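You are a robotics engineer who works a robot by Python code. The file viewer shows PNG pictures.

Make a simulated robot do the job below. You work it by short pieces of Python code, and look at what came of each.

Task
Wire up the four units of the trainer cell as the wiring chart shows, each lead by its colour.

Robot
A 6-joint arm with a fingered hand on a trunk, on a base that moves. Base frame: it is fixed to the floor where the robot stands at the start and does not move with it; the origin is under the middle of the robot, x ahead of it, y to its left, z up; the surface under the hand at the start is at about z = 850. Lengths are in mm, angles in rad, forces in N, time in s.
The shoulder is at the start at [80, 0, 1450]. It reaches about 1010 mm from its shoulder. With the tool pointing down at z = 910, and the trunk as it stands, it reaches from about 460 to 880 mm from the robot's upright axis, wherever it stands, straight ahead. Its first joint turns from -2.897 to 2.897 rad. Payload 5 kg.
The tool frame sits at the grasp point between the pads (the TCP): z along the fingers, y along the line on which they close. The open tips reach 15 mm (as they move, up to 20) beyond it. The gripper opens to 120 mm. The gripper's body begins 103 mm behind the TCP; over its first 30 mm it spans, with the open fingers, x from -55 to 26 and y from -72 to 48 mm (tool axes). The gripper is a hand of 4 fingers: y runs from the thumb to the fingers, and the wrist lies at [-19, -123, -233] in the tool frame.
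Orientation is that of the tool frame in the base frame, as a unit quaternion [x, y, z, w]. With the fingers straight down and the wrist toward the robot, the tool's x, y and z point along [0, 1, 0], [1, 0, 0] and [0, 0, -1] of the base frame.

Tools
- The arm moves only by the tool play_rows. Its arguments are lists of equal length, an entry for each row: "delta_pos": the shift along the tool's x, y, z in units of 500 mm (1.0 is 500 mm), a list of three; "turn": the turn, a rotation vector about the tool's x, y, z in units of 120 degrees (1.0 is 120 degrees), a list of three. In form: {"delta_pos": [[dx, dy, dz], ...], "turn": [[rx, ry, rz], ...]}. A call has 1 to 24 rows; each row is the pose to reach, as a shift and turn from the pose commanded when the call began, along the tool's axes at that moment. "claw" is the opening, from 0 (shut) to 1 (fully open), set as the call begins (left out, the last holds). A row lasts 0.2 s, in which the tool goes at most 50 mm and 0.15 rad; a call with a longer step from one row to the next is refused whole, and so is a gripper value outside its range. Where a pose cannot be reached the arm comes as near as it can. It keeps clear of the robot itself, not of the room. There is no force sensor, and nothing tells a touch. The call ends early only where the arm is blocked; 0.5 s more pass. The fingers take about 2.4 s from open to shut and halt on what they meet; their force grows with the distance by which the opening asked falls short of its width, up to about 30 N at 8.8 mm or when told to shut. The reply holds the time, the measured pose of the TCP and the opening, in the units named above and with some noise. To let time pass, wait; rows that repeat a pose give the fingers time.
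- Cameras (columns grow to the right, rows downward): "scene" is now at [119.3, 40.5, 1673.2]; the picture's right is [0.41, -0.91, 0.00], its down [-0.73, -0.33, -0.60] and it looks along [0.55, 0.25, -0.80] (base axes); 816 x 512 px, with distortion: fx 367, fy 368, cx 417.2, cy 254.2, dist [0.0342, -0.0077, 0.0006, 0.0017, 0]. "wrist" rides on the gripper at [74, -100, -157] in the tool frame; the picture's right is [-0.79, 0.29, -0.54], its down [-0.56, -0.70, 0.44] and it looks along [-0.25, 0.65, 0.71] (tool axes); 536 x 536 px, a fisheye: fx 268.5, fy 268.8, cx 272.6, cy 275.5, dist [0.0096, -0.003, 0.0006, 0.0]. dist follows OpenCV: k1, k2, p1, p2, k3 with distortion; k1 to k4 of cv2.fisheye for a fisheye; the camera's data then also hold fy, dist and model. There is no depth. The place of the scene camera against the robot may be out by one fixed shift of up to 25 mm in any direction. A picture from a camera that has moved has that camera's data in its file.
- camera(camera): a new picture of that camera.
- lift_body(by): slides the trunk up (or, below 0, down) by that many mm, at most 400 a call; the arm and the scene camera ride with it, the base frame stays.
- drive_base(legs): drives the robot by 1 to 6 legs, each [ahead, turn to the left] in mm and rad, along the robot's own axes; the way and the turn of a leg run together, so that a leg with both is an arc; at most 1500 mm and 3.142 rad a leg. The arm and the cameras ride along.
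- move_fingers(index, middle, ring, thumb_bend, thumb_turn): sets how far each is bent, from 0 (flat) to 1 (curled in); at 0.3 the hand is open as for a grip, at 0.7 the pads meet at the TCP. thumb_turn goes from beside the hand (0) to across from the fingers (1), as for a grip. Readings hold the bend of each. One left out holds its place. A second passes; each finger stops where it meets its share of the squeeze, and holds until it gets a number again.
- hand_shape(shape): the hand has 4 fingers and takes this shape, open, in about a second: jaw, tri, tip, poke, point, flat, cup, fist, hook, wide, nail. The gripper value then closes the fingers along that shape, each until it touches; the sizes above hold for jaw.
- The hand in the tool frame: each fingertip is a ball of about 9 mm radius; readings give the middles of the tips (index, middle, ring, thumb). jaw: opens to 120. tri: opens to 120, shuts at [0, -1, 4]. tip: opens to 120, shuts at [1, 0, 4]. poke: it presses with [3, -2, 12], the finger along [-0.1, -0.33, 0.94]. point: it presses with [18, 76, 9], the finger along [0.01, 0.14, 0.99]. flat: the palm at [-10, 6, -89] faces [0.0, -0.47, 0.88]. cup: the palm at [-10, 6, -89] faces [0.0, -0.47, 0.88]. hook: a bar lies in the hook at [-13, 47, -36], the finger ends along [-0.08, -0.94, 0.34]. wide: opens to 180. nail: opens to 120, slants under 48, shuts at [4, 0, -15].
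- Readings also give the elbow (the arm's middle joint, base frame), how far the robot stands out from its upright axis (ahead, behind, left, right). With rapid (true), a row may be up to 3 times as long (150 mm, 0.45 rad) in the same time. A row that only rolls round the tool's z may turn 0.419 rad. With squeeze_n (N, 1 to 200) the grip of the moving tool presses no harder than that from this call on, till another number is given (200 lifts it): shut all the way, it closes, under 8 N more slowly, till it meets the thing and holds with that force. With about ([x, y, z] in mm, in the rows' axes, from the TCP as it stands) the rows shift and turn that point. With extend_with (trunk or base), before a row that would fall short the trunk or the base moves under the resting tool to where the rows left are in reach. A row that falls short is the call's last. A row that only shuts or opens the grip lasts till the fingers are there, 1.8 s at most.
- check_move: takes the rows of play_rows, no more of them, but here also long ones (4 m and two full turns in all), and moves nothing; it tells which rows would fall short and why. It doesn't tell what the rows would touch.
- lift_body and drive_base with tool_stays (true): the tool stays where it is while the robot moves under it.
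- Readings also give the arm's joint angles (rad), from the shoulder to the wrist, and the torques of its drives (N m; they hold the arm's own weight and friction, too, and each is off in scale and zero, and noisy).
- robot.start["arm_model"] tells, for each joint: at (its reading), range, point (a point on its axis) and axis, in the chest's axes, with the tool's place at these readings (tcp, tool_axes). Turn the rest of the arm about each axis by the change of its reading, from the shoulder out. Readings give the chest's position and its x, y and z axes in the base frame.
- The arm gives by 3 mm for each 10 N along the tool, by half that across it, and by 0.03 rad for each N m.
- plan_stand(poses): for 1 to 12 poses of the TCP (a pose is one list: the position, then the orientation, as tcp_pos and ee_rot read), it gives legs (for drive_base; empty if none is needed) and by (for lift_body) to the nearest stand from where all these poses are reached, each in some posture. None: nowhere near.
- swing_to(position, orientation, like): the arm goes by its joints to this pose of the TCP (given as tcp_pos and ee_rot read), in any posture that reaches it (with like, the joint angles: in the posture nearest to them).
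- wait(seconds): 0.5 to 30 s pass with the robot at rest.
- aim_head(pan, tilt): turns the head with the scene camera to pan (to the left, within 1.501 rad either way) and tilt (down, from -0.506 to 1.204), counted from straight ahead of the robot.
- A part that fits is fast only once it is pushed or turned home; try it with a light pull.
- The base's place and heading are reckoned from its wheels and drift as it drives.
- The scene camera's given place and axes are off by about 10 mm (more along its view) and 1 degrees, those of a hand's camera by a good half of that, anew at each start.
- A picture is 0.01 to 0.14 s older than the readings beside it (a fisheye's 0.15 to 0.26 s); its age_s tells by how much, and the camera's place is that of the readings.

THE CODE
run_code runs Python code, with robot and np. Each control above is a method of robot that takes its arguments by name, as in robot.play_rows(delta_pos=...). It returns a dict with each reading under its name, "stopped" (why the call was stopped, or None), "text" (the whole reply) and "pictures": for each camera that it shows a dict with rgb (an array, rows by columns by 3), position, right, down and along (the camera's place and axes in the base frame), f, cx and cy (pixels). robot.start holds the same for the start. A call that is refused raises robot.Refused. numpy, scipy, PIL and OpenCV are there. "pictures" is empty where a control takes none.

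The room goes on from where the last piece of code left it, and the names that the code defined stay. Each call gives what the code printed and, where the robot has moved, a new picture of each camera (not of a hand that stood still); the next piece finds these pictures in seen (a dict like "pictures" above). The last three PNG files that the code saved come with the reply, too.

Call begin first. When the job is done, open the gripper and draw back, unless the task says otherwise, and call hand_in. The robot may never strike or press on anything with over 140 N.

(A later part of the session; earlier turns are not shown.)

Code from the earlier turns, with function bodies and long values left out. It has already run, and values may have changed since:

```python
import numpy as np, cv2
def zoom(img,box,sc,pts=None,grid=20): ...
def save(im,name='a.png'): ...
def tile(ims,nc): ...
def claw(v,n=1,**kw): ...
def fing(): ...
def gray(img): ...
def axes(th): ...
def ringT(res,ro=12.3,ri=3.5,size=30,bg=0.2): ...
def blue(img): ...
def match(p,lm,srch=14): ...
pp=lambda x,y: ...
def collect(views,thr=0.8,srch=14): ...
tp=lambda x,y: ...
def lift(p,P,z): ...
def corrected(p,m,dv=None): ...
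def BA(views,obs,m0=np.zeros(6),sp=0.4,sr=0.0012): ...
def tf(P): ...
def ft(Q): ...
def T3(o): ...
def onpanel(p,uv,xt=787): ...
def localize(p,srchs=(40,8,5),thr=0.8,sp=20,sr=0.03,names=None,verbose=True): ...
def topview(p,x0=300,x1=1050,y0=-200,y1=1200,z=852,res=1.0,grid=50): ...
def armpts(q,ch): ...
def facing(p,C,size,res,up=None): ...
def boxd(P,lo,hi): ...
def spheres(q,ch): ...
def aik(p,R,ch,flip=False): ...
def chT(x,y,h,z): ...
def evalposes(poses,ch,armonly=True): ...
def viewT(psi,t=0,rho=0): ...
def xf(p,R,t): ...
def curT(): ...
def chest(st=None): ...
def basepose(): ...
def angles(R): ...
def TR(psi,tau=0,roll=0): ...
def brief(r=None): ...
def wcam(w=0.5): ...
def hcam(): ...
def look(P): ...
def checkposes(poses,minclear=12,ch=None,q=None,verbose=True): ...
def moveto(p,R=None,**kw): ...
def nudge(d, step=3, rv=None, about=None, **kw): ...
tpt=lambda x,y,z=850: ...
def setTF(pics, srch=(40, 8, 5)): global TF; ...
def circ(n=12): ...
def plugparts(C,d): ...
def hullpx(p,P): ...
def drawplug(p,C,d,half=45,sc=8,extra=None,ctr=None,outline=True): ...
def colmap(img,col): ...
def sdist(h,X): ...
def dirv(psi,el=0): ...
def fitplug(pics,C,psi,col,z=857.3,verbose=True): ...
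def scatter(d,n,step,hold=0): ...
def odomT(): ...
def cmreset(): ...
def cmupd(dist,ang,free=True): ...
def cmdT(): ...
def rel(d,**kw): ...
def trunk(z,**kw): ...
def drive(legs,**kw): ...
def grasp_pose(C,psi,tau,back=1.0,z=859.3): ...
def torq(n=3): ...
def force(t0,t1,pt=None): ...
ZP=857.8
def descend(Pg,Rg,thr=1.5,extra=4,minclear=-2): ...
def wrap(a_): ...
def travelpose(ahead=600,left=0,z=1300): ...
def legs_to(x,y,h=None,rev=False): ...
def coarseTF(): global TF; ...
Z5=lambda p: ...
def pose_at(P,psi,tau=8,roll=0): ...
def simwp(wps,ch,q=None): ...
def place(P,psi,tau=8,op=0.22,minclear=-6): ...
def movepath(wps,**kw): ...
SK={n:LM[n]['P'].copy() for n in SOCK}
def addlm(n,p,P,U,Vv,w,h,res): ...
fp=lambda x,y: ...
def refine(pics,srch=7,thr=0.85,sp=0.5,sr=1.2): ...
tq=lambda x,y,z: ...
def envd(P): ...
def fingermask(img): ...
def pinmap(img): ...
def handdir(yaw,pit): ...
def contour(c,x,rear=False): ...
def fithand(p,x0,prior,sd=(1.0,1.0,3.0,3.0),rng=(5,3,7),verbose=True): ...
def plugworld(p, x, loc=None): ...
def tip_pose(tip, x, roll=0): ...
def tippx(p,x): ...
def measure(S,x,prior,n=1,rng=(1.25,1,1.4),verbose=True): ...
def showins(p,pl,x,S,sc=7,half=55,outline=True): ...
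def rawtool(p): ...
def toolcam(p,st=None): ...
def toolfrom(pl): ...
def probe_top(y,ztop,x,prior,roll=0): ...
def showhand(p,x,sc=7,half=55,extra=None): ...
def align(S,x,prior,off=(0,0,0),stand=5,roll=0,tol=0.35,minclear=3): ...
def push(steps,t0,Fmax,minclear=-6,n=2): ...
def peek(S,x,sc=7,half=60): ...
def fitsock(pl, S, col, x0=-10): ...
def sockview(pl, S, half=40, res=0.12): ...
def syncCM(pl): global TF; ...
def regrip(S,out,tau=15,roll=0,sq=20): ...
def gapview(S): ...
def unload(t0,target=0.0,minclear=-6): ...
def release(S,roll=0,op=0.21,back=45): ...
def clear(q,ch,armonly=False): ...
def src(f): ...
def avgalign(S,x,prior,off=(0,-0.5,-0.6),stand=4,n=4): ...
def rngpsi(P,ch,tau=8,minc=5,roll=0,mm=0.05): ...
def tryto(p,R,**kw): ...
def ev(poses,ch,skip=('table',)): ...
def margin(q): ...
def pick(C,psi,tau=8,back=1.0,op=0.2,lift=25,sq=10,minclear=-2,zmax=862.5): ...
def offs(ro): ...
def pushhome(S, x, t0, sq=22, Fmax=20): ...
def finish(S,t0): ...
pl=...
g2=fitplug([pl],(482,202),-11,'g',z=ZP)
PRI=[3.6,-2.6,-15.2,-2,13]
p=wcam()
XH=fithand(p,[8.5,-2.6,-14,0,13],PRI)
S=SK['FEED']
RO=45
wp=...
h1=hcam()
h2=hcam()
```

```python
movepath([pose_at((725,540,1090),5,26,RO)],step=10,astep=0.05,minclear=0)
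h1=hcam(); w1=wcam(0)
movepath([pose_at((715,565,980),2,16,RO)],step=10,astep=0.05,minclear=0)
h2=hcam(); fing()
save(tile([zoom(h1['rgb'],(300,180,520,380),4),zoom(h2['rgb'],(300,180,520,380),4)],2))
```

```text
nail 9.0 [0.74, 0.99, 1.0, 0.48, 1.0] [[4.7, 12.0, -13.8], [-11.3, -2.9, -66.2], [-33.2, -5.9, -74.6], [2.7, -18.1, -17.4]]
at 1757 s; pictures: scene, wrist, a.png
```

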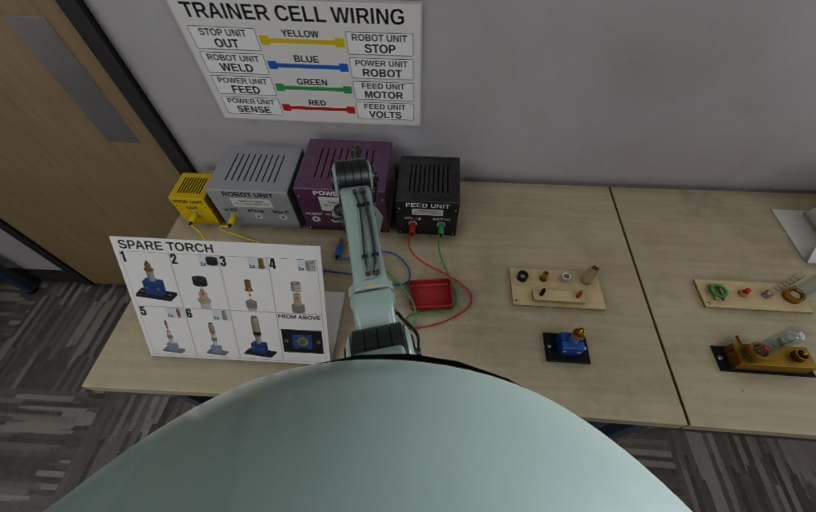

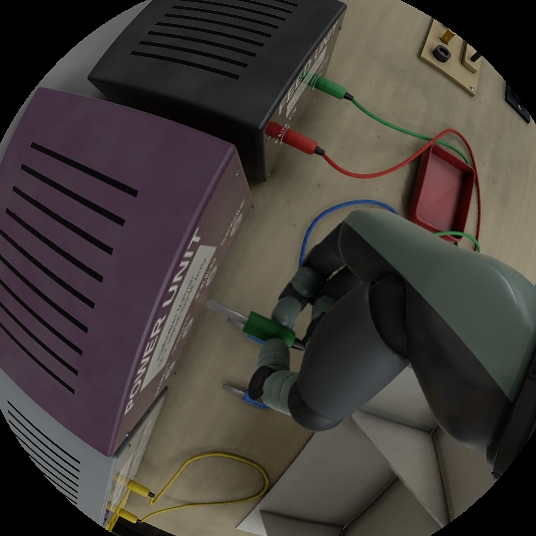

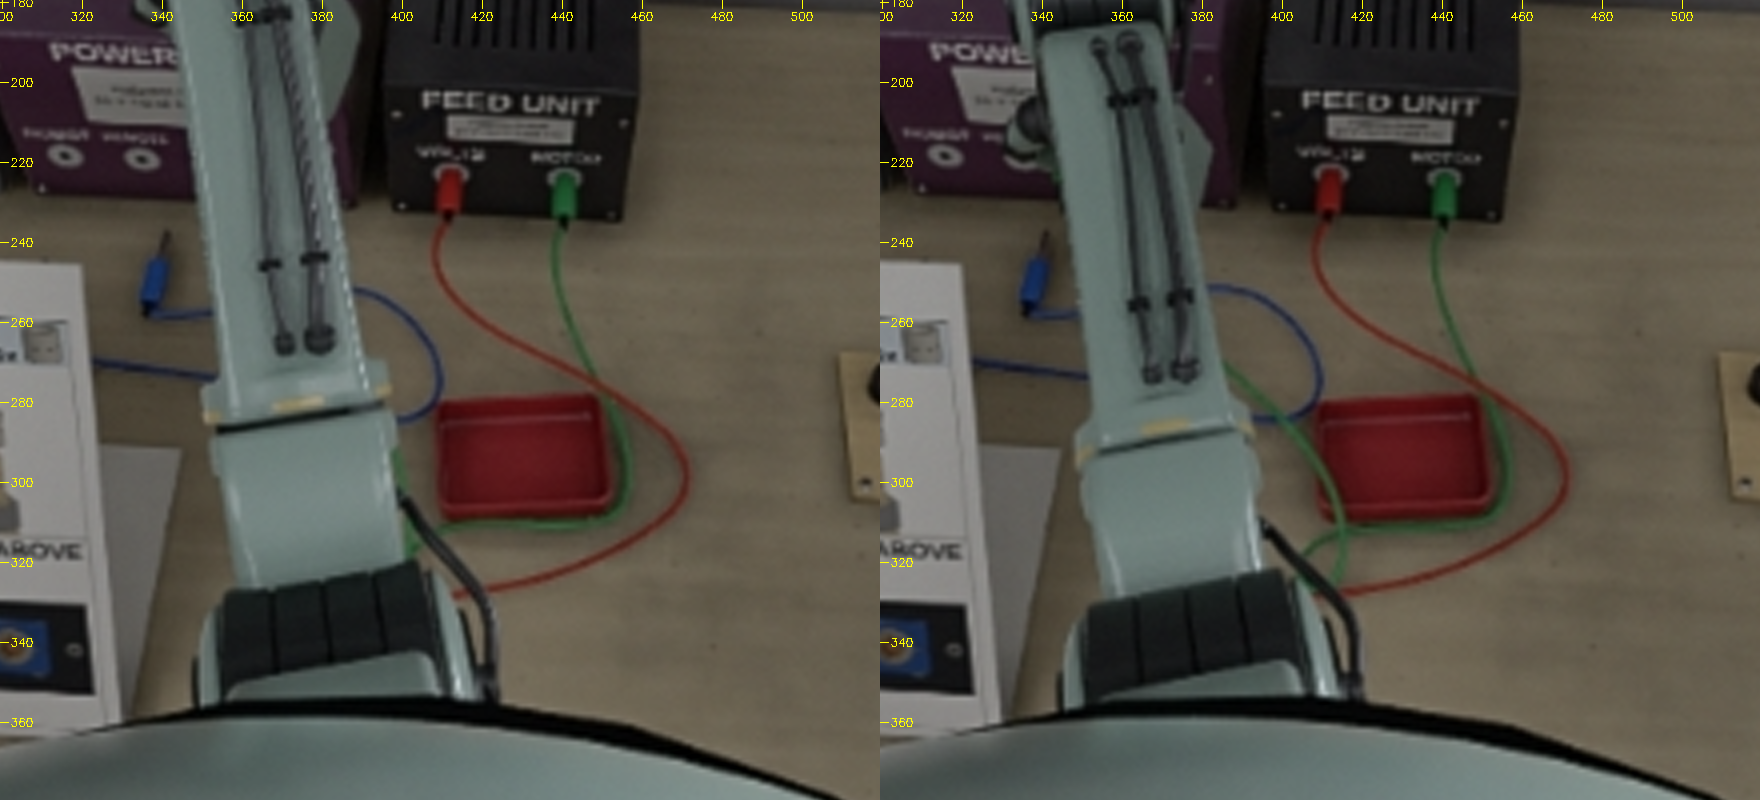

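```python
movepath([tip_pose(S-[32,0,-20],XH,RO),tip_pose(S-[25,0,0],XH,RO)],step=8,astep=0.05,minclear=0)
p,pl,XH,tip=measure(S,XH,PRI,rng=(2.5,2,2.8)); brief()
save(showins(p,pl,XH,S))
```

```text
loc n 6 med 0.07 out 0 d [ 0.631 -0.685  1.129  1.507  2.114  0.062] sd [0.1 0.1 0.1 0.6 0.9 0.8]
hand fit [  8.6  -4.1 -13.3  -1.3  12.7] tip [54.4 -5.1 -3. ] px [[246.8, 320.6], [206.1, 301.0]]
  tip-socket [-24.6  -3.4  -1.5] front [-54.6  -3.5  -1.4] dir deg [ 0.2 -0.3]
t 1760.4 tcp [710.  571.9 886. ] psi,tau,roll [-1.8 11.2 45. ] q [-0.258, 0.501, 0.0, 1.094, 0.08, -1.408, 1.979] grip 9.0 base [  11.69  358.58   -0.   1502.25]
at 1760 s; pictures: scene, wrist, a.png
```

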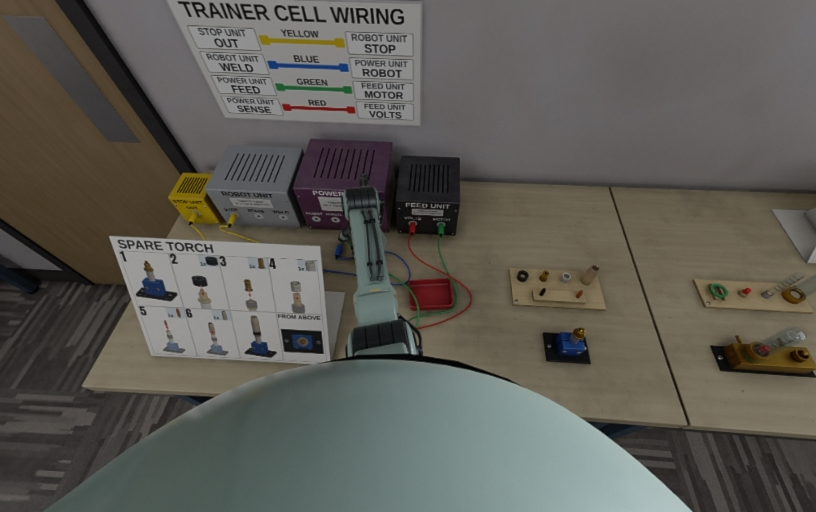

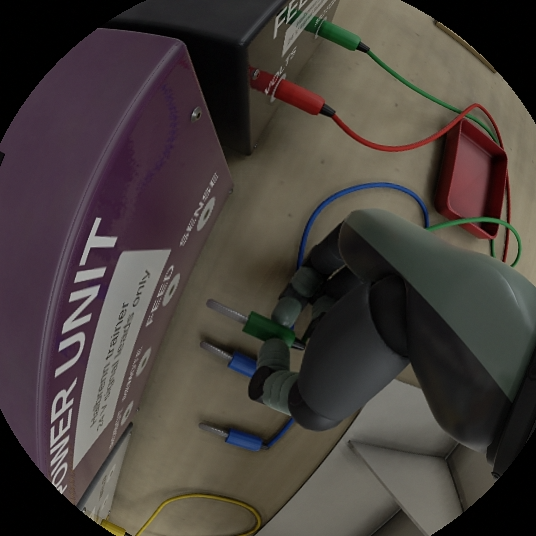

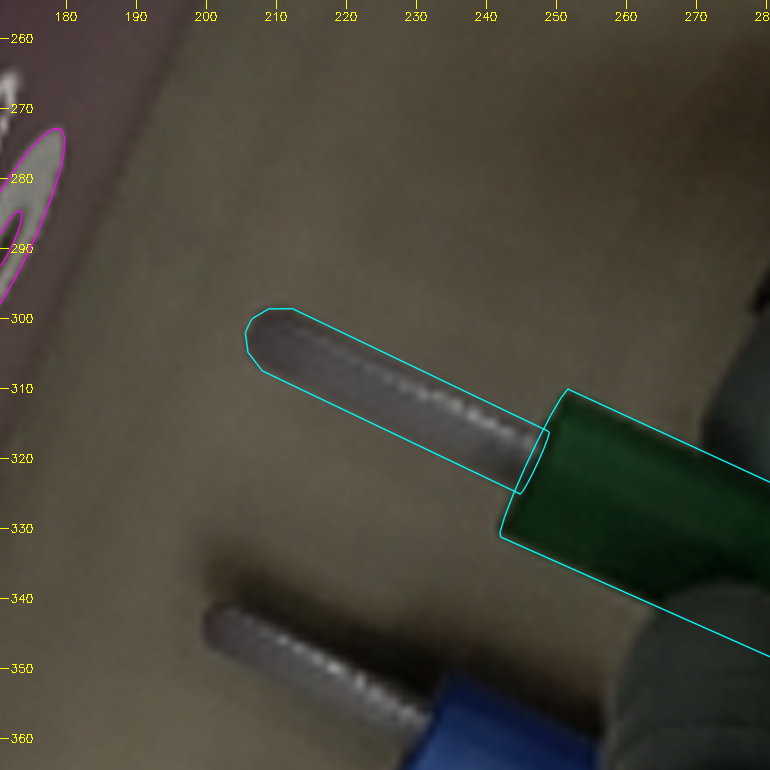

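```python
def align2(S,x,prior,ro,stands=(14,8),n=3):
    off=np.array(offs(ro))
    for it,stand in enumerate(list(stands)+[stands[-1]]):
        E=[]
        for k in range(n):
            p=wcam(); pl=localize(p,(4,3),sp=1.0,sr=0.002,verbose=False)
            x=fithand(p,x,prior,rng=(1.25,1,1.4),verbose=False)
            if pl is not None: E.append(plugworld(p,x,pl)[1]-S)
        if not E: print('no fix'); break
        m=np.median(E,0); e=-np.array([stand,0,0])-(m+off); print('  tip-socket',np.round(E,1).tolist(),'corr',e.round(1),'x',x.round(1))
        rel(e,step=3,minclear=0,free=False)
    return x
XH=align2(S,XH,PRI,RO)
t0=torq(5)
ok=push([4,3,2,2,2,2],t0,3.0)
save(peek(S,XH))
```

```text
tip-socket [[-24.7, -3.3, -1.5], [-24.7, -3.3, -1.6], [-24.6, -3.4, -1.6]] corr [10.7  3.2  2.4] x [  8.6  -4.  -13.3  -1.4  12.7]
  tip-socket [[-14.6, 1.2, 1.7], [-14.5, 1.2, 1.6], [-14.6, 1.3, 1.5]] corr [ 6.6 -1.4 -0.8] x [  8.4  -4.2 -13.3  -2.6  13.4]
  tip-socket [[-7.9, 1.0, 0.5], [-8.1, 1.0, 0.5], [-7.9, 0.5, 0.3]] corr [-0.1 -1.1  0.3] x [  8.6  -4.4 -13.1  -1.7  12.9]
  cmd x 730.8 read [730.9 573.9 887.9] F [-0.   0.  -0.2] 8.6
  cmd x 733.8 read [733.5 573.5 887.5] F [ 0.4  0.1 -1. ] 8.6
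  cmd x 735.8 read [734.8 572.3 887.3] F [ 0.1  0.1 -0.3] 8.6
  cmd x 737.8 read [738.3 573.1 889.1] F [ 0.3  0.2 -0.7] 8.6
  cmd x 739.8 read [739.2 574.1 888.5] F [ 0.4  0.3 -1. ] 8.6
  cmd x 741.8 read [742.  573.  887.4] F [ 0.   0.4 -0.9] 8.6
loc n 2 med 0.04 out 0 d [ 0.016 -0.821  1.346 -0.663 -0.529  1.104] sd [0.2 0.1 0.1 1.9 2.  1.5]
  model front [-21.9  -2.5   0.8] tool [742.6 569.4 887.1]
at 1778 s; pictures: scene, wrist, a.png
```

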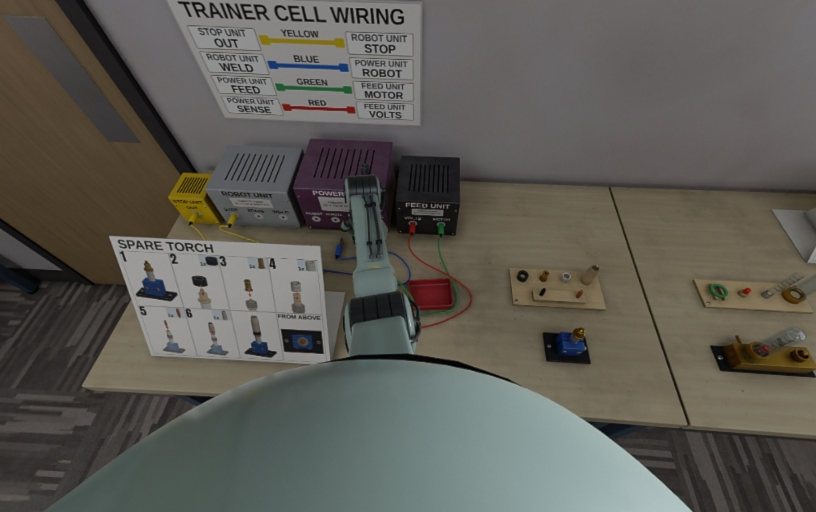

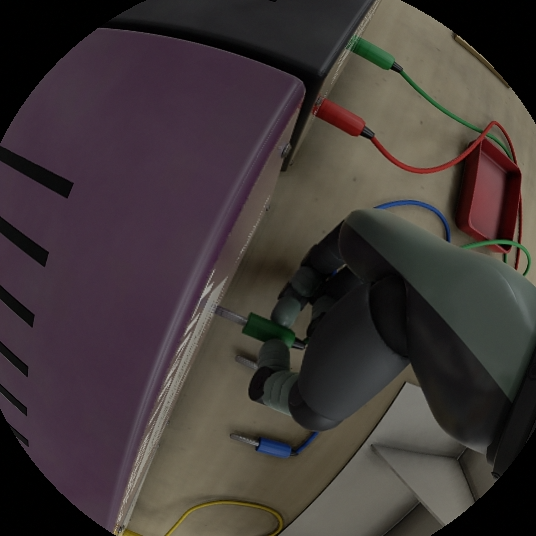

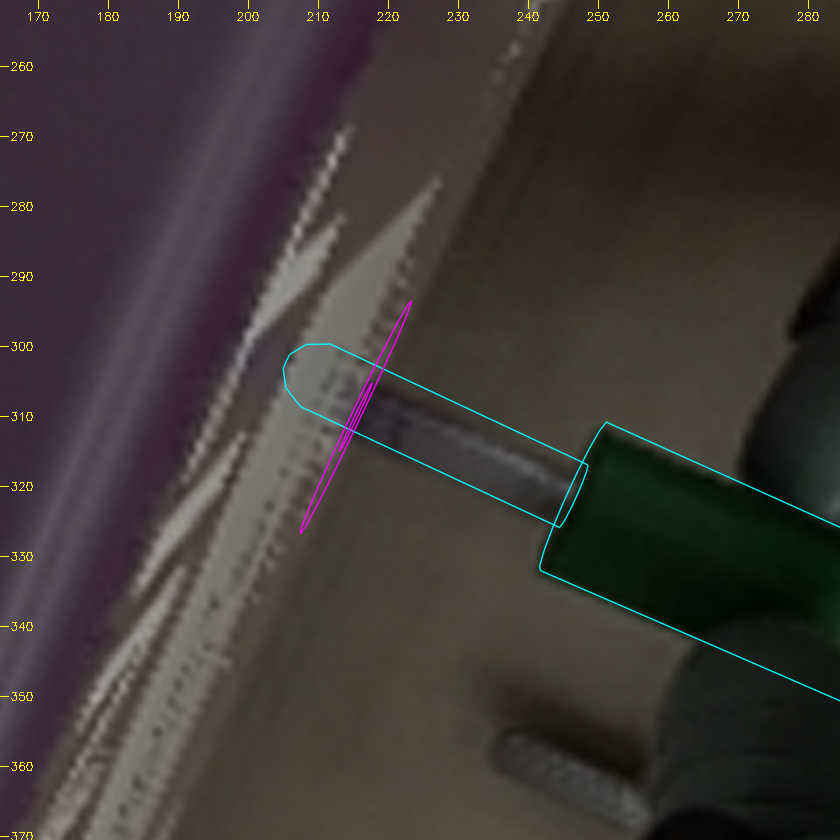

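```python
rel((0,1.5,0),step=1.5,minclear=-6,free=False)
pushhome(S,XH,t0)
finish(S,t0)
save(gapview(S))
```

```text
cmd x 744.8 read [745.3 573.3 887.3] F [-1.4  0.2 -1.3] 8.6
  cmd x 747.8 read [746.1 574.7 886.4] F [-4.6 -0.3 -0.2] 8.5
  front -15.3 cmd -13.6 F [-4.5 -0.1 -0.2] 7.7
  front -11.0 cmd -10.6 F [-5.7  0.3  0.2] 7.7
  front -11.7 cmd -8.6 F [-7.5 -0.1  0.4] 7.7
  front -9.5 cmd -6.6 F [-9.5 -0.4  0.5] 7.9
  front -9.5 cmd -4.6 F [-12.7  -1.    1.4] 7.9
  front -8.9 cmd -2.6 F [-15.9  -1.    2.7] 7.9
  front -5.1 cmd -0.6 F [-10.   -0.3   0.2] 7.7
  front -1.5 cmd 1.4 F [-10.2  -0.5   0. ] 7.7
  front 1.1 cmd 3.4 F [-11.4  -0.5   1.9] 7.7
  front 0.6 cmd 4.7 F [-11.2  -0.5   0.9] 7.7
  front 1.0 cmd 6.0 F [-11.9  -0.7   1.2] 7.8
  front 1.2 cmd 7.3 F [-14.1  -0.8   0.8] 7.9
  front 3.0 cmd 8.6 F [-14.8  -1.1   1.3] 7.5
  light pull [2.1 1.1 0.2] [763.5 573.8 888.9]
  tool [716.6 548.5 911.6] cmd [715.5 551.7 910.9]
at 1829 s; pictures: scene, wrist, a.png
```

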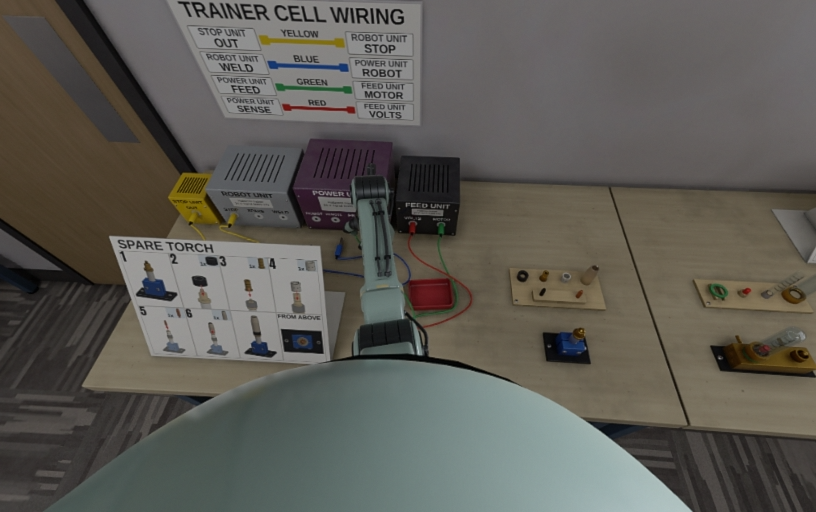

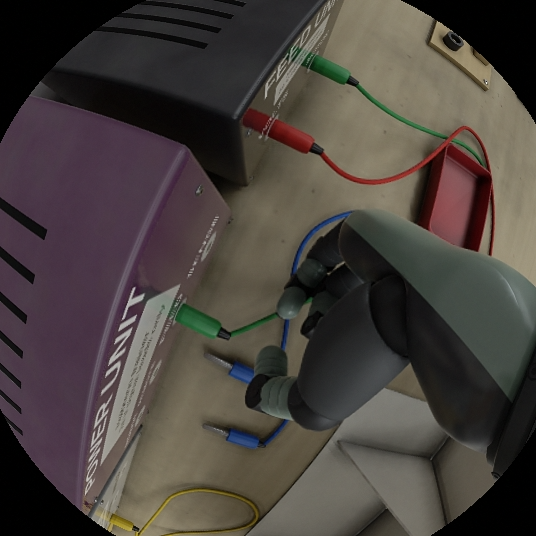

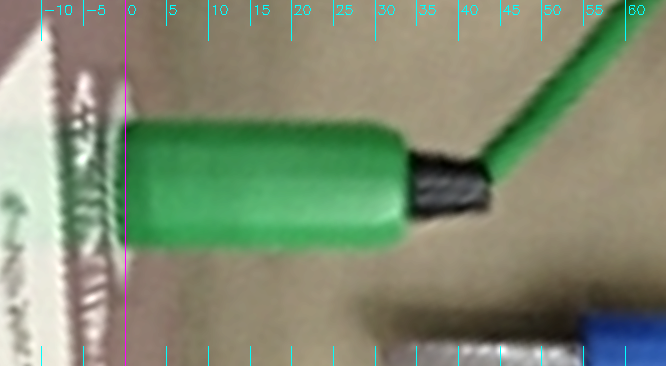

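```python
movepath([pose_at((700,520,1000),5,15,40),pose_at((660,400,1020),45,10,15),pose_at((590,330,1000),95,8),pose_at((520,290,990),115,5)],step=25,minclear=5)
wa=wcam(); pa=localize(wa,(4,3),sp=1.0,sr=0.002) or wa; h=hcam()
save(tile([topview(pa,380,800,200,720,856,0.6),topview(h,380,800,200,720,856,0.6)],2))
```

```text
loc n 30 med 0.07 out 0 d [ 0.66  -0.804  0.548  0.459 -0.443 -0.951] sd [0.2 0.2 0.2 0.3 0.5 0.3]
at 1835 s; pictures: scene, wrist, a.png
```

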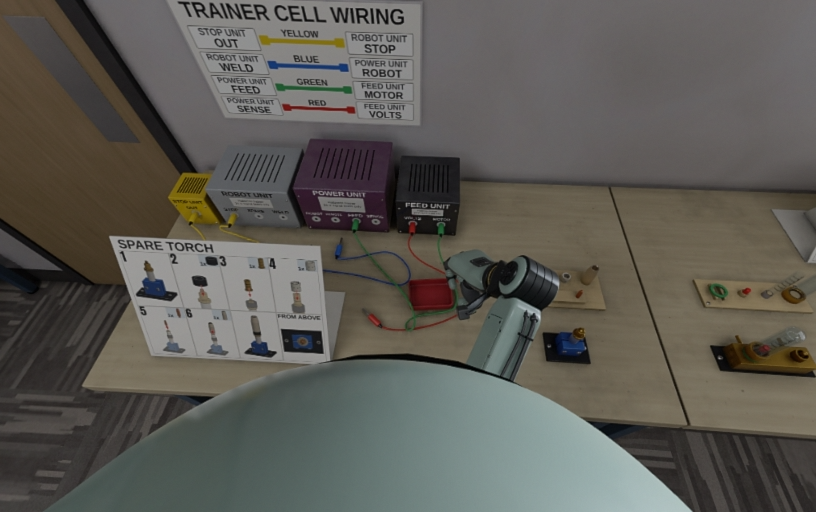

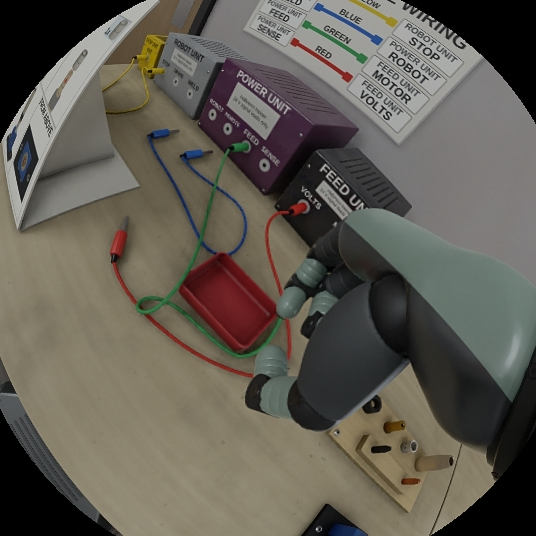

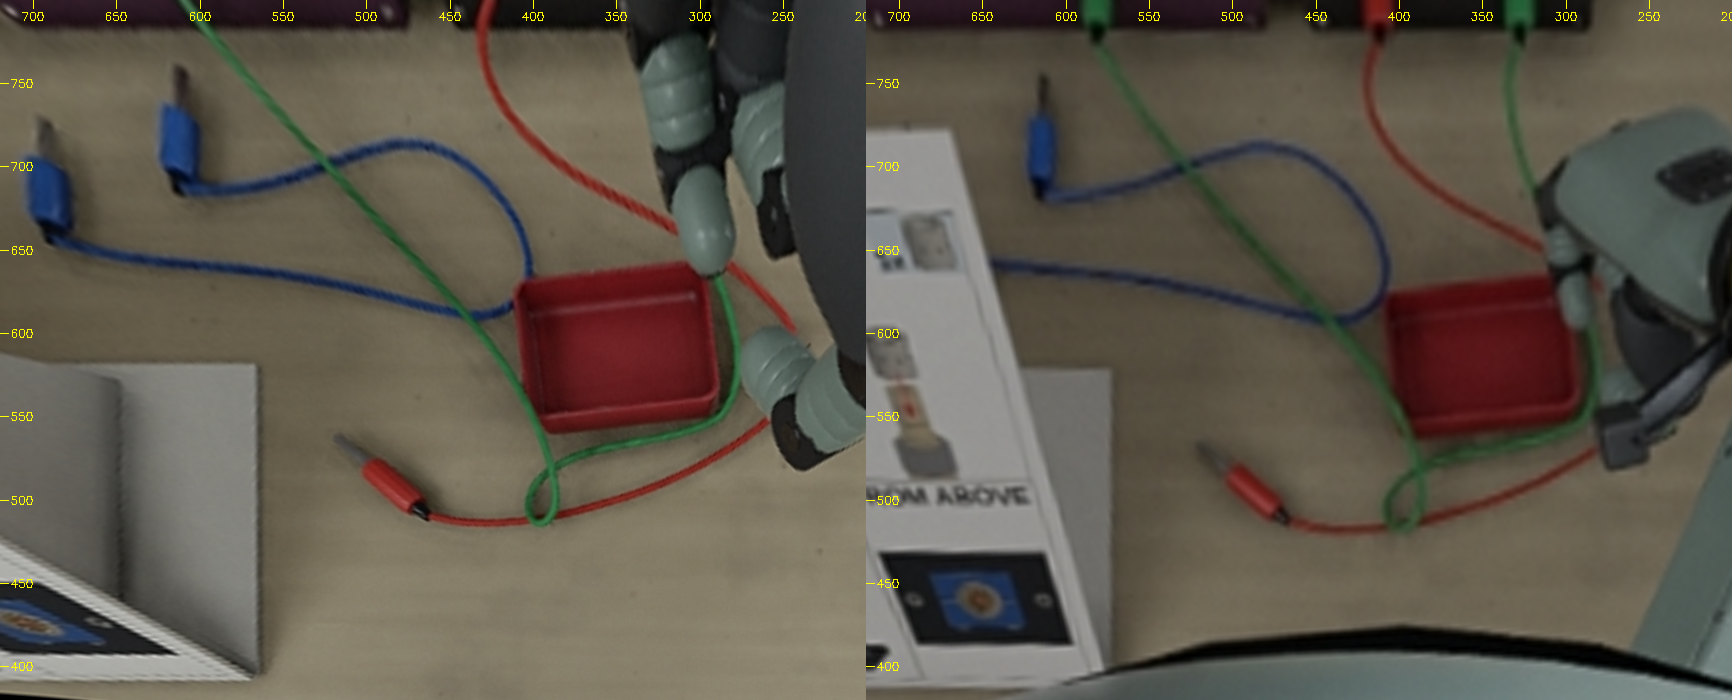

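```python
r2=fitplug([pa],(510,481),51,'r',z=ZP)
print(ev([grasp_pose(r2[0],58,13,back=4,z=z) for z in (858.5,898.5)],chest()))
movepath([pose_at((510,400,940),60,13),pose_at((508,460,905),58,13)],step=15,astep=0.1,minclear=0)
w=wcam(); pl=localize(w,(4,3),sp=1.0,sr=0.002) or w; e=toolfrom(pl)[0]-cmdT()[0]; print(e)
ok=pick(r2[0]-[0.6*e[0],0.6*e[1],0],58,13,back=4,op=0.2,lift=15,minclear=-3)
PRI=[3.6,-2.6,-15.2,1,13]
p=wcam(); XH=fithand(p,[8.5,-2.6,-14,2,13],PRI); save(showhand(p,XH))
```

```text
plug r [508.  482.7  50. ] rms 0.2
((18.7, 'sign', 'hand15'), 0.07)
loc n 11 med 0.05 out 0 d [-0.464 -0.957  0.474  0.791 -0.938 -0.324] sd [0.2 0.3 0.5 0.6 1.5 0.7]
[ 0.414 -0.551  0.283]
  touch: ball z 860.0 F [ 0.2 -0.   1.5] xy err [-0.6  1.1]
nail 9.0 [0.74, 1.0, 1.0, 0.48, 1.0] [[5.1, 11.8, -14.3], [-11.7, -3.0, -69.3], [-33.2, -5.0, -77.5], [1.6, -16.8, -17.2]]
hand fit [  5.9  -3.8 -14.    0.9  12.8] tip [51.7 -3.1 -3.5] px [[251.0, 321.4], [210.9, 300.7]]
at 1857 s; pictures: scene, wrist, pick.png, a.png
```

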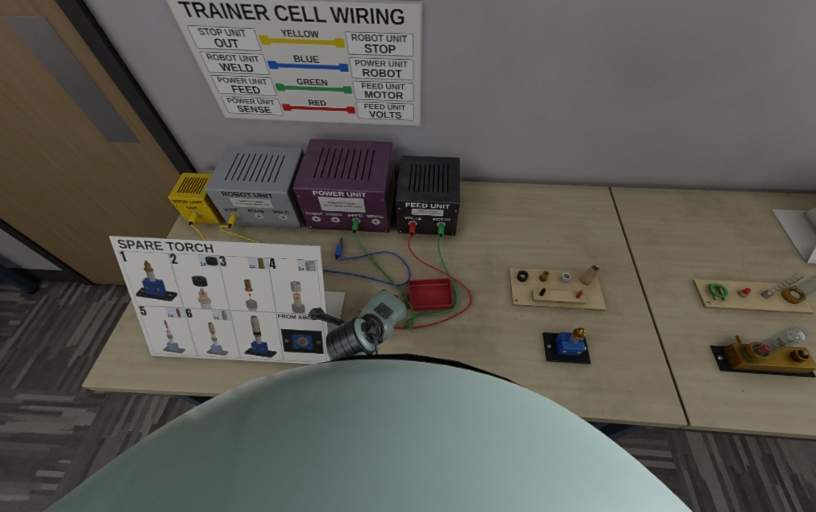

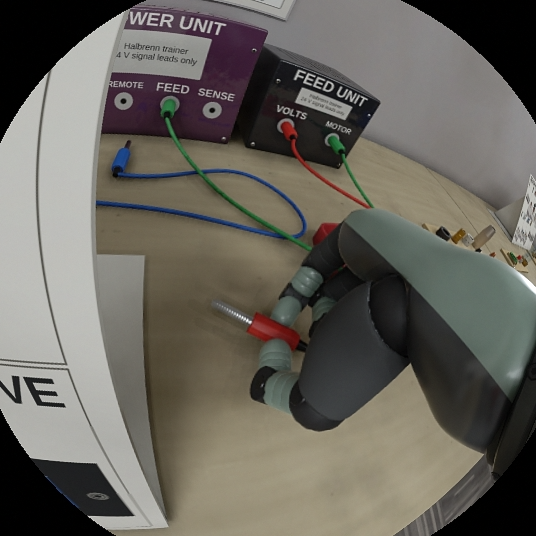

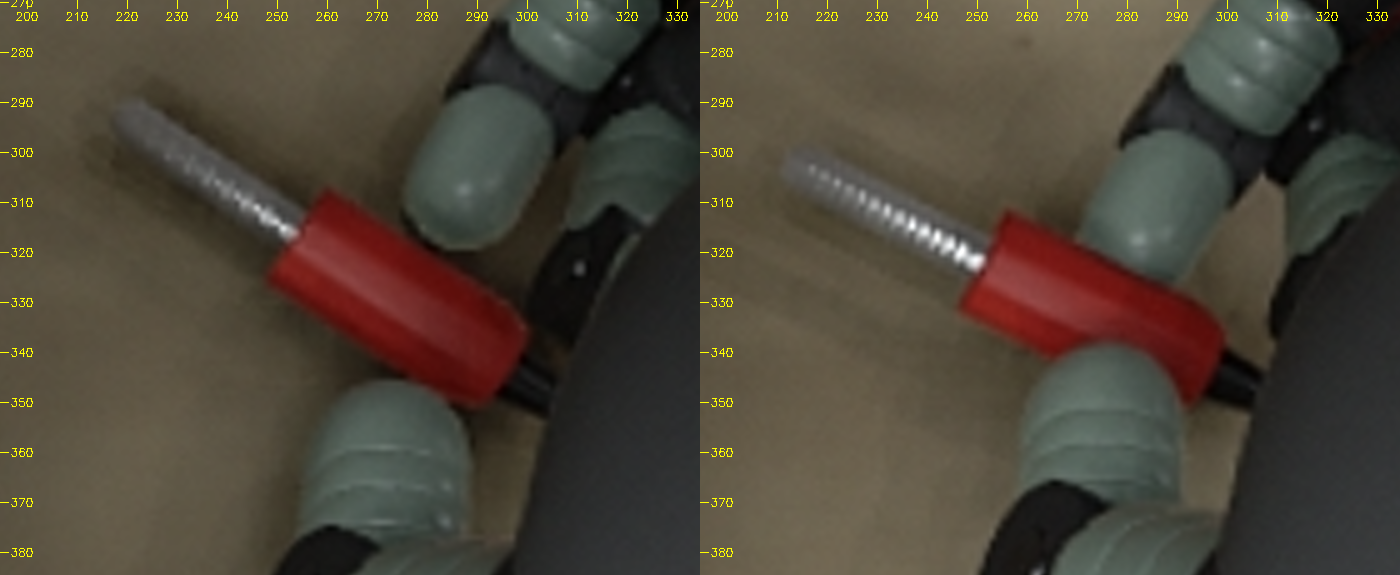

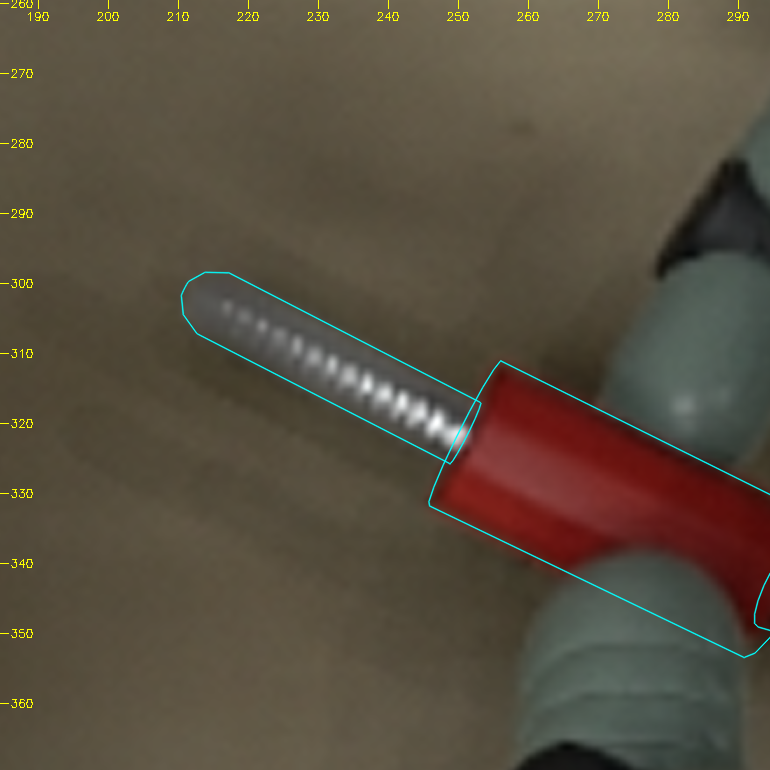

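```python
S=SK['SENSE']; RO=38
wp=[pose_at((475,455,880),58,2),pose_at((490,410,960),55,2),pose_at((560,350,1080),40,12,10)]
print(movepath(wp,step=10,astep=0.05,minclear=0,dry=True))
wp2=[pose_at((640,380,1110),20,28,25),pose_at((700,480,1030),5,20,RO),tip_pose(S-[32,0,-30],XH,RO),tip_pose(S-[25,0,0],XH,RO)]
print([ev([w_],chest()) for w_ in wp+wp2])
```

```text
check ok (16.8, 'sign', 'hand15') margin 0.06 jump 0.04 [-0.04  0.12  0.    2.2  -0.27 -1.87  0.85]
True
[((38.0, 'sign', 'hand15'), 0.06), ((73.2, 'sign', 'hand15'), 0.09), ((173.4, 'sign', 'hand15'), 0.14), ((166.0, 'sign', 'hand8'), 0.13), ((77.6, 'feed', 'hand10'), 0.25), ((67.7, 'feed', 'hand9'), 0.47), ((54.3, 'power', 'hand15'), 0.57)]
at 1857 s; pictures: none, as the robot has not moved
```

```python
movepath(wp,step=10,astep=0.05,minclear=0); h1=hcam(); w1=wcam(0)
movepath(wp2[:2],step=10,astep=0.05,minclear=0); h2=hcam(); fing()
save(tile([zoom(h1['rgb'],(300,180,520,380),2.7),w1['rgb'],zoom(h2['rgb'],(300,180,520,380),2.7)],3))
```

```text
nail 8.7 [0.74, 1.0, 1.0, 0.48, 1.0] [[5.1, 11.8, -14.3], [-12.9, -2.4, -69.5], [-33.2, -5.0, -77.5], [3.0, -16.6, -16.7]]
at 1870 s; pictures: scene, wrist, a.png
```

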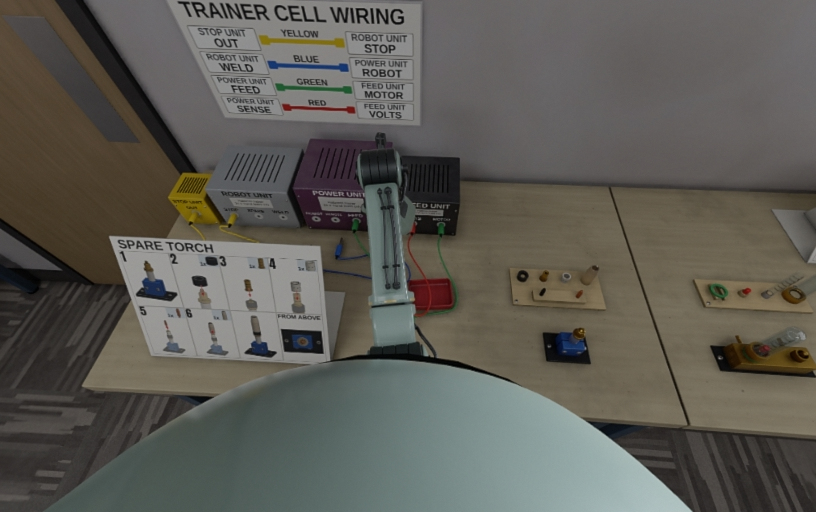

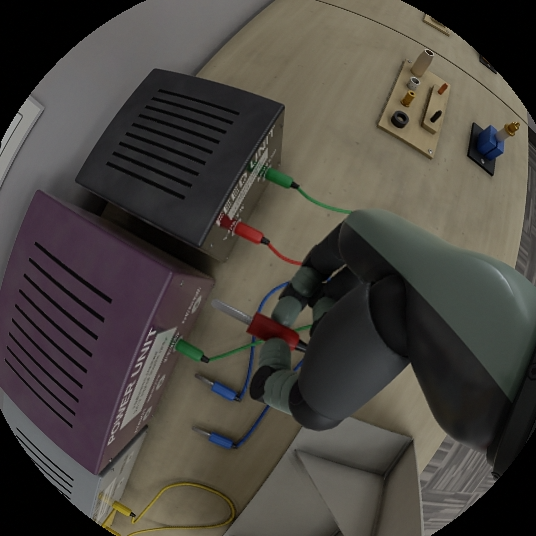

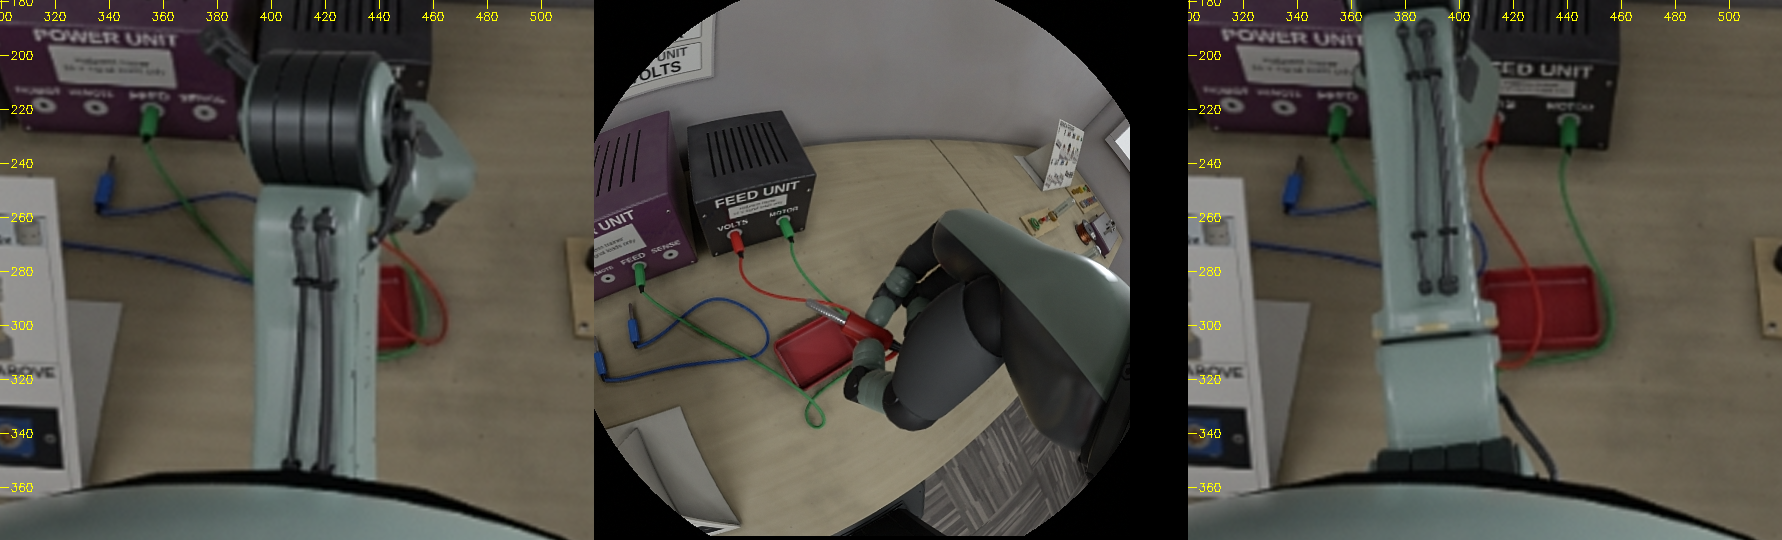

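```python
movepath(wp2[2:],step=8,astep=0.05,minclear=0)
p,pl,XH,tip=measure(S,XH,PRI,rng=(2.5,2,2.8)); brief()
save(showins(p,pl,XH,S))
```

```text
loc n 7 med 0.17 out 0 d [ 0.625 -1.493 -0.172  1.419  0.539  0.965] sd [0.1 0.2 0.1 0.7 0.9 0.5]
hand fit [  6.5  -3.6 -13.8   4.3  11.4] tip [52.4 -0.1 -4.5] px [[250.9, 319.2], [212.7, 296.3]]
  tip-socket [-24.1  -5.7  -0.9] front [-54.   -4.   -0.5] dir deg [-3.4 -0.8]
t 1874.5 tcp [713.2 516.4 886.1] psi,tau,roll [ 1.5 13.8 38.2] q [-0.211, 0.468, 0.0, 1.162, -0.03, -1.44, 1.904] grip 8.9 base [  11.35  358.95   -0.   1501.25]
at 1875 s; pictures: scene, wrist, a.png
```

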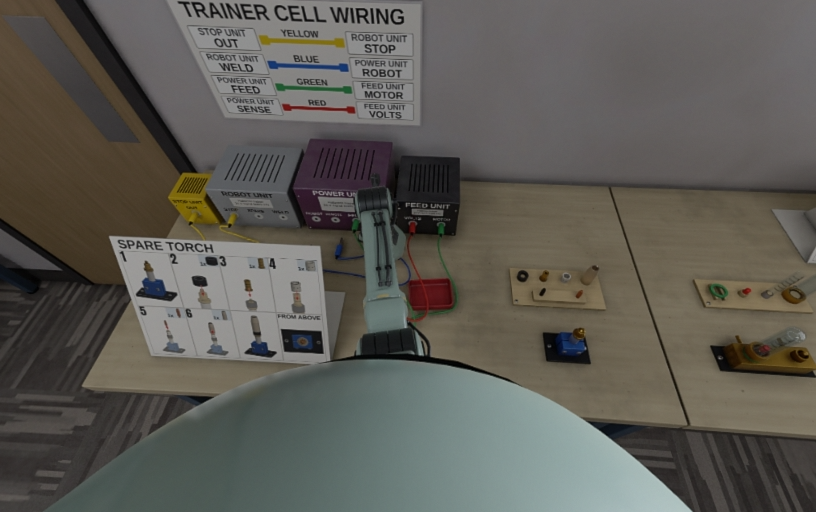

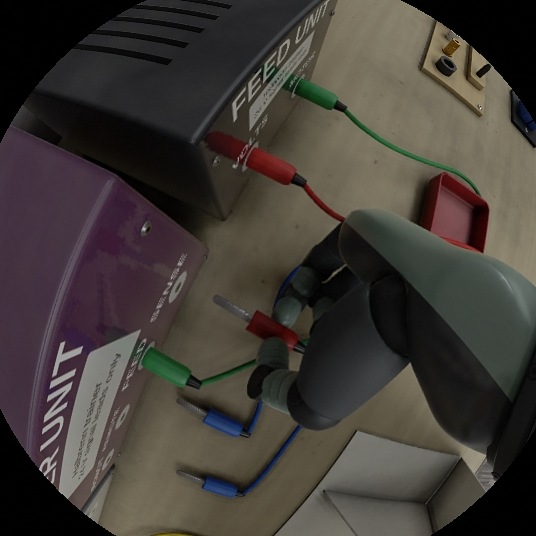

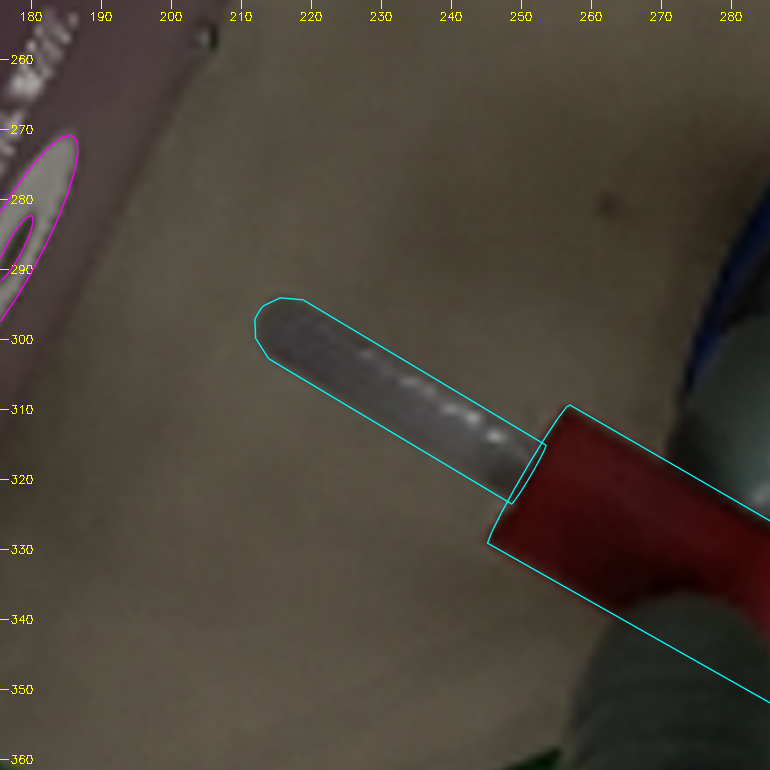

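```python
PRI=[3.6,-2.6,-15.2,1,11]
XH=fithand(p,XH,PRI,rng=(1.25,1,1.4))
moveto(*tip_pose(S-[22,-4,0],XH,RO),step=4,minclear=0,free=False)
XH=align2(S,XH,PRI,RO)
t0=torq(5)
ok=push([4,2,2,1.5,1.5,2,2],t0,2.2)
save(peek(S,XH))
```

```text
hand fit [  6.5  -3.7 -13.9   3.4   9.9] tip [52.7 -0.9 -5.8] px [[251.0, 319.3], [212.5, 296.2]]
  tip-socket [[-21.8, 0.1, -1.3], [-22.4, 1.9, -0.9], [-22.3, 1.9, -1.1]] corr [ 8.3 -1.9  1.9] x [  6.1  -4.  -13.9   1.3  10.8]
  tip-socket [[-15.6, 0.1, 1.2], [-15.6, 0.1, 1.2], [-15.6, 0.1, 1.2]] corr [ 7.6 -0.1 -0.4] x [  6.1  -3.7 -14.    1.   11. ]
  tip-socket [[-7.5, 0.2, 1.9], [-7.5, 0.2, 1.7], [-7.5, 0.2, 1.7]] corr [-0.5 -0.2 -0.9] x [  6.2  -3.8 -13.9   1.1  10.9]
  cmd x 733.7 read [732.9 517.8 886.5] F [0.3 0.1 0.1] 8.4
  cmd x 735.7 read [736.8 517.8 885.8] F [-0.1  0.   0.5] 8.4
  cmd x 737.7 read [738.5 516.2 887.1] F [-0.1  0.1  0.1] 8.5
  cmd x 739.2 read [739.2 517.  886.5] F [-0.1 -0.1  0.4] 8.5
  cmd x 740.7 read [741.7 517.2 884.6] F [-0.5 -0.3  0.3] 8.5
  cmd x 742.7 read [742.3 518.  886.7] F [ 0.2  0.  -0.5] 8.5
  cmd x 744.7 read [744.3 518.2 887.5] F [ 0.3 -0.2 -1.1] 9.1
too few 1
  model front [-22.5   0.5   1.6] tool [744.1 515.8 887. ]
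at 1893 s; pictures: scene, wrist, a.png
```

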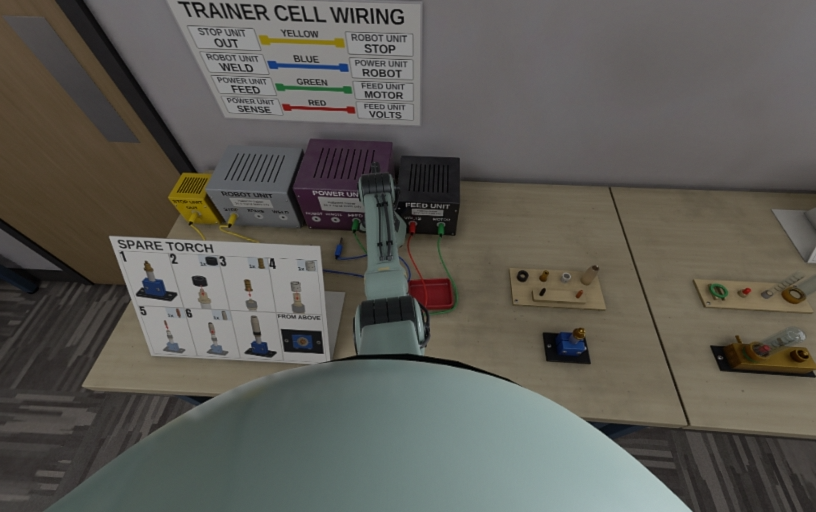

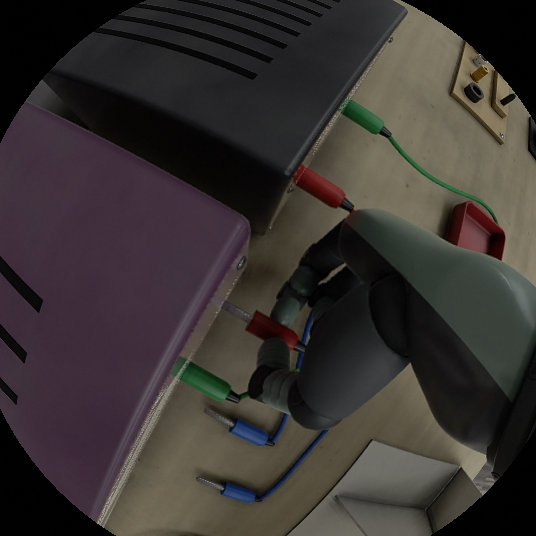

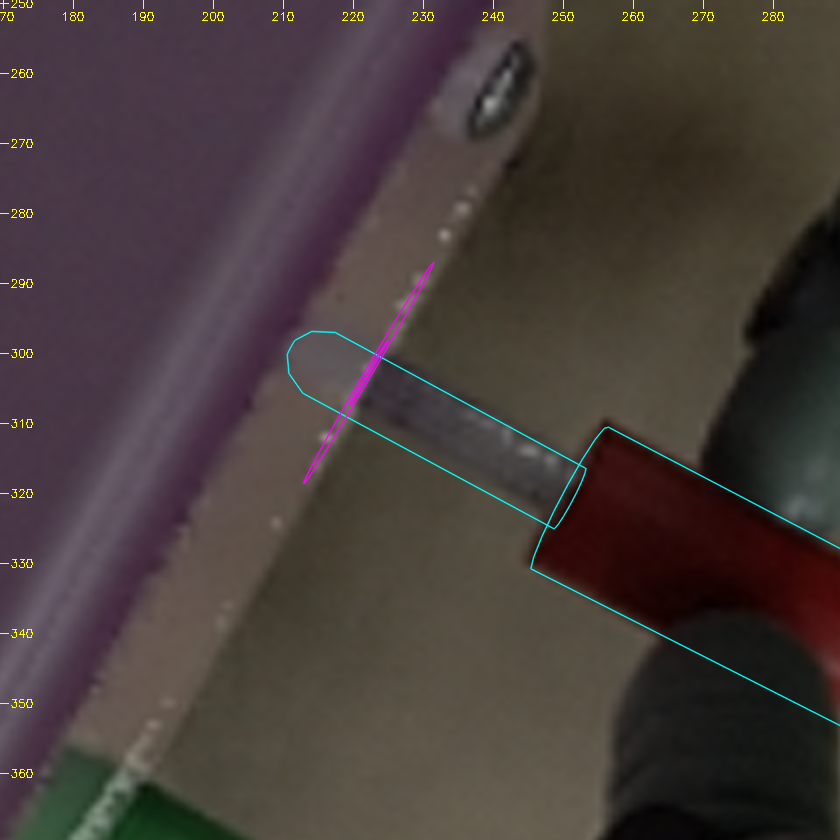

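```python
pushhome(S,XH,t0)
finish(S,t0)
save(gapview(S))
```

```text
cmd x 747.7 read [746.6 517.7 886.4] F [-2.  -0.  -0.7] 9.1
  cmd x 750.7 read [748.7 516.8 886.2] F [-4.6  0.2 -1.2] 8.8
  front -16.9 cmd -12.9 F [-7.  -0.5  0.8] 7.2
  front -14.1 cmd -9.9 F [-6.7 -0.1  0.3] 7.2
  front -10.9 cmd -6.9 F [-11.4   1.2   3.4] 7.2
  front -11.7 cmd -4.9 F [-16.4   1.5   2.9] 7.5
  front -10.0 cmd -2.9 F [-17.5   0.8   3.5] 8.4
  front -9.4 cmd -0.9 F [-18.8   1.    3.2] 8.4
  front -7.0 cmd 1.1 F [-21.9   0.7   4. ] 8.7
  light pull [3.  0.9 1.1] [758.5 516.6 887.3]
  tool [708.7 494.  911.8] cmd [709.  497.7 911.3]
at 1930 s; pictures: scene, wrist, a.png
```

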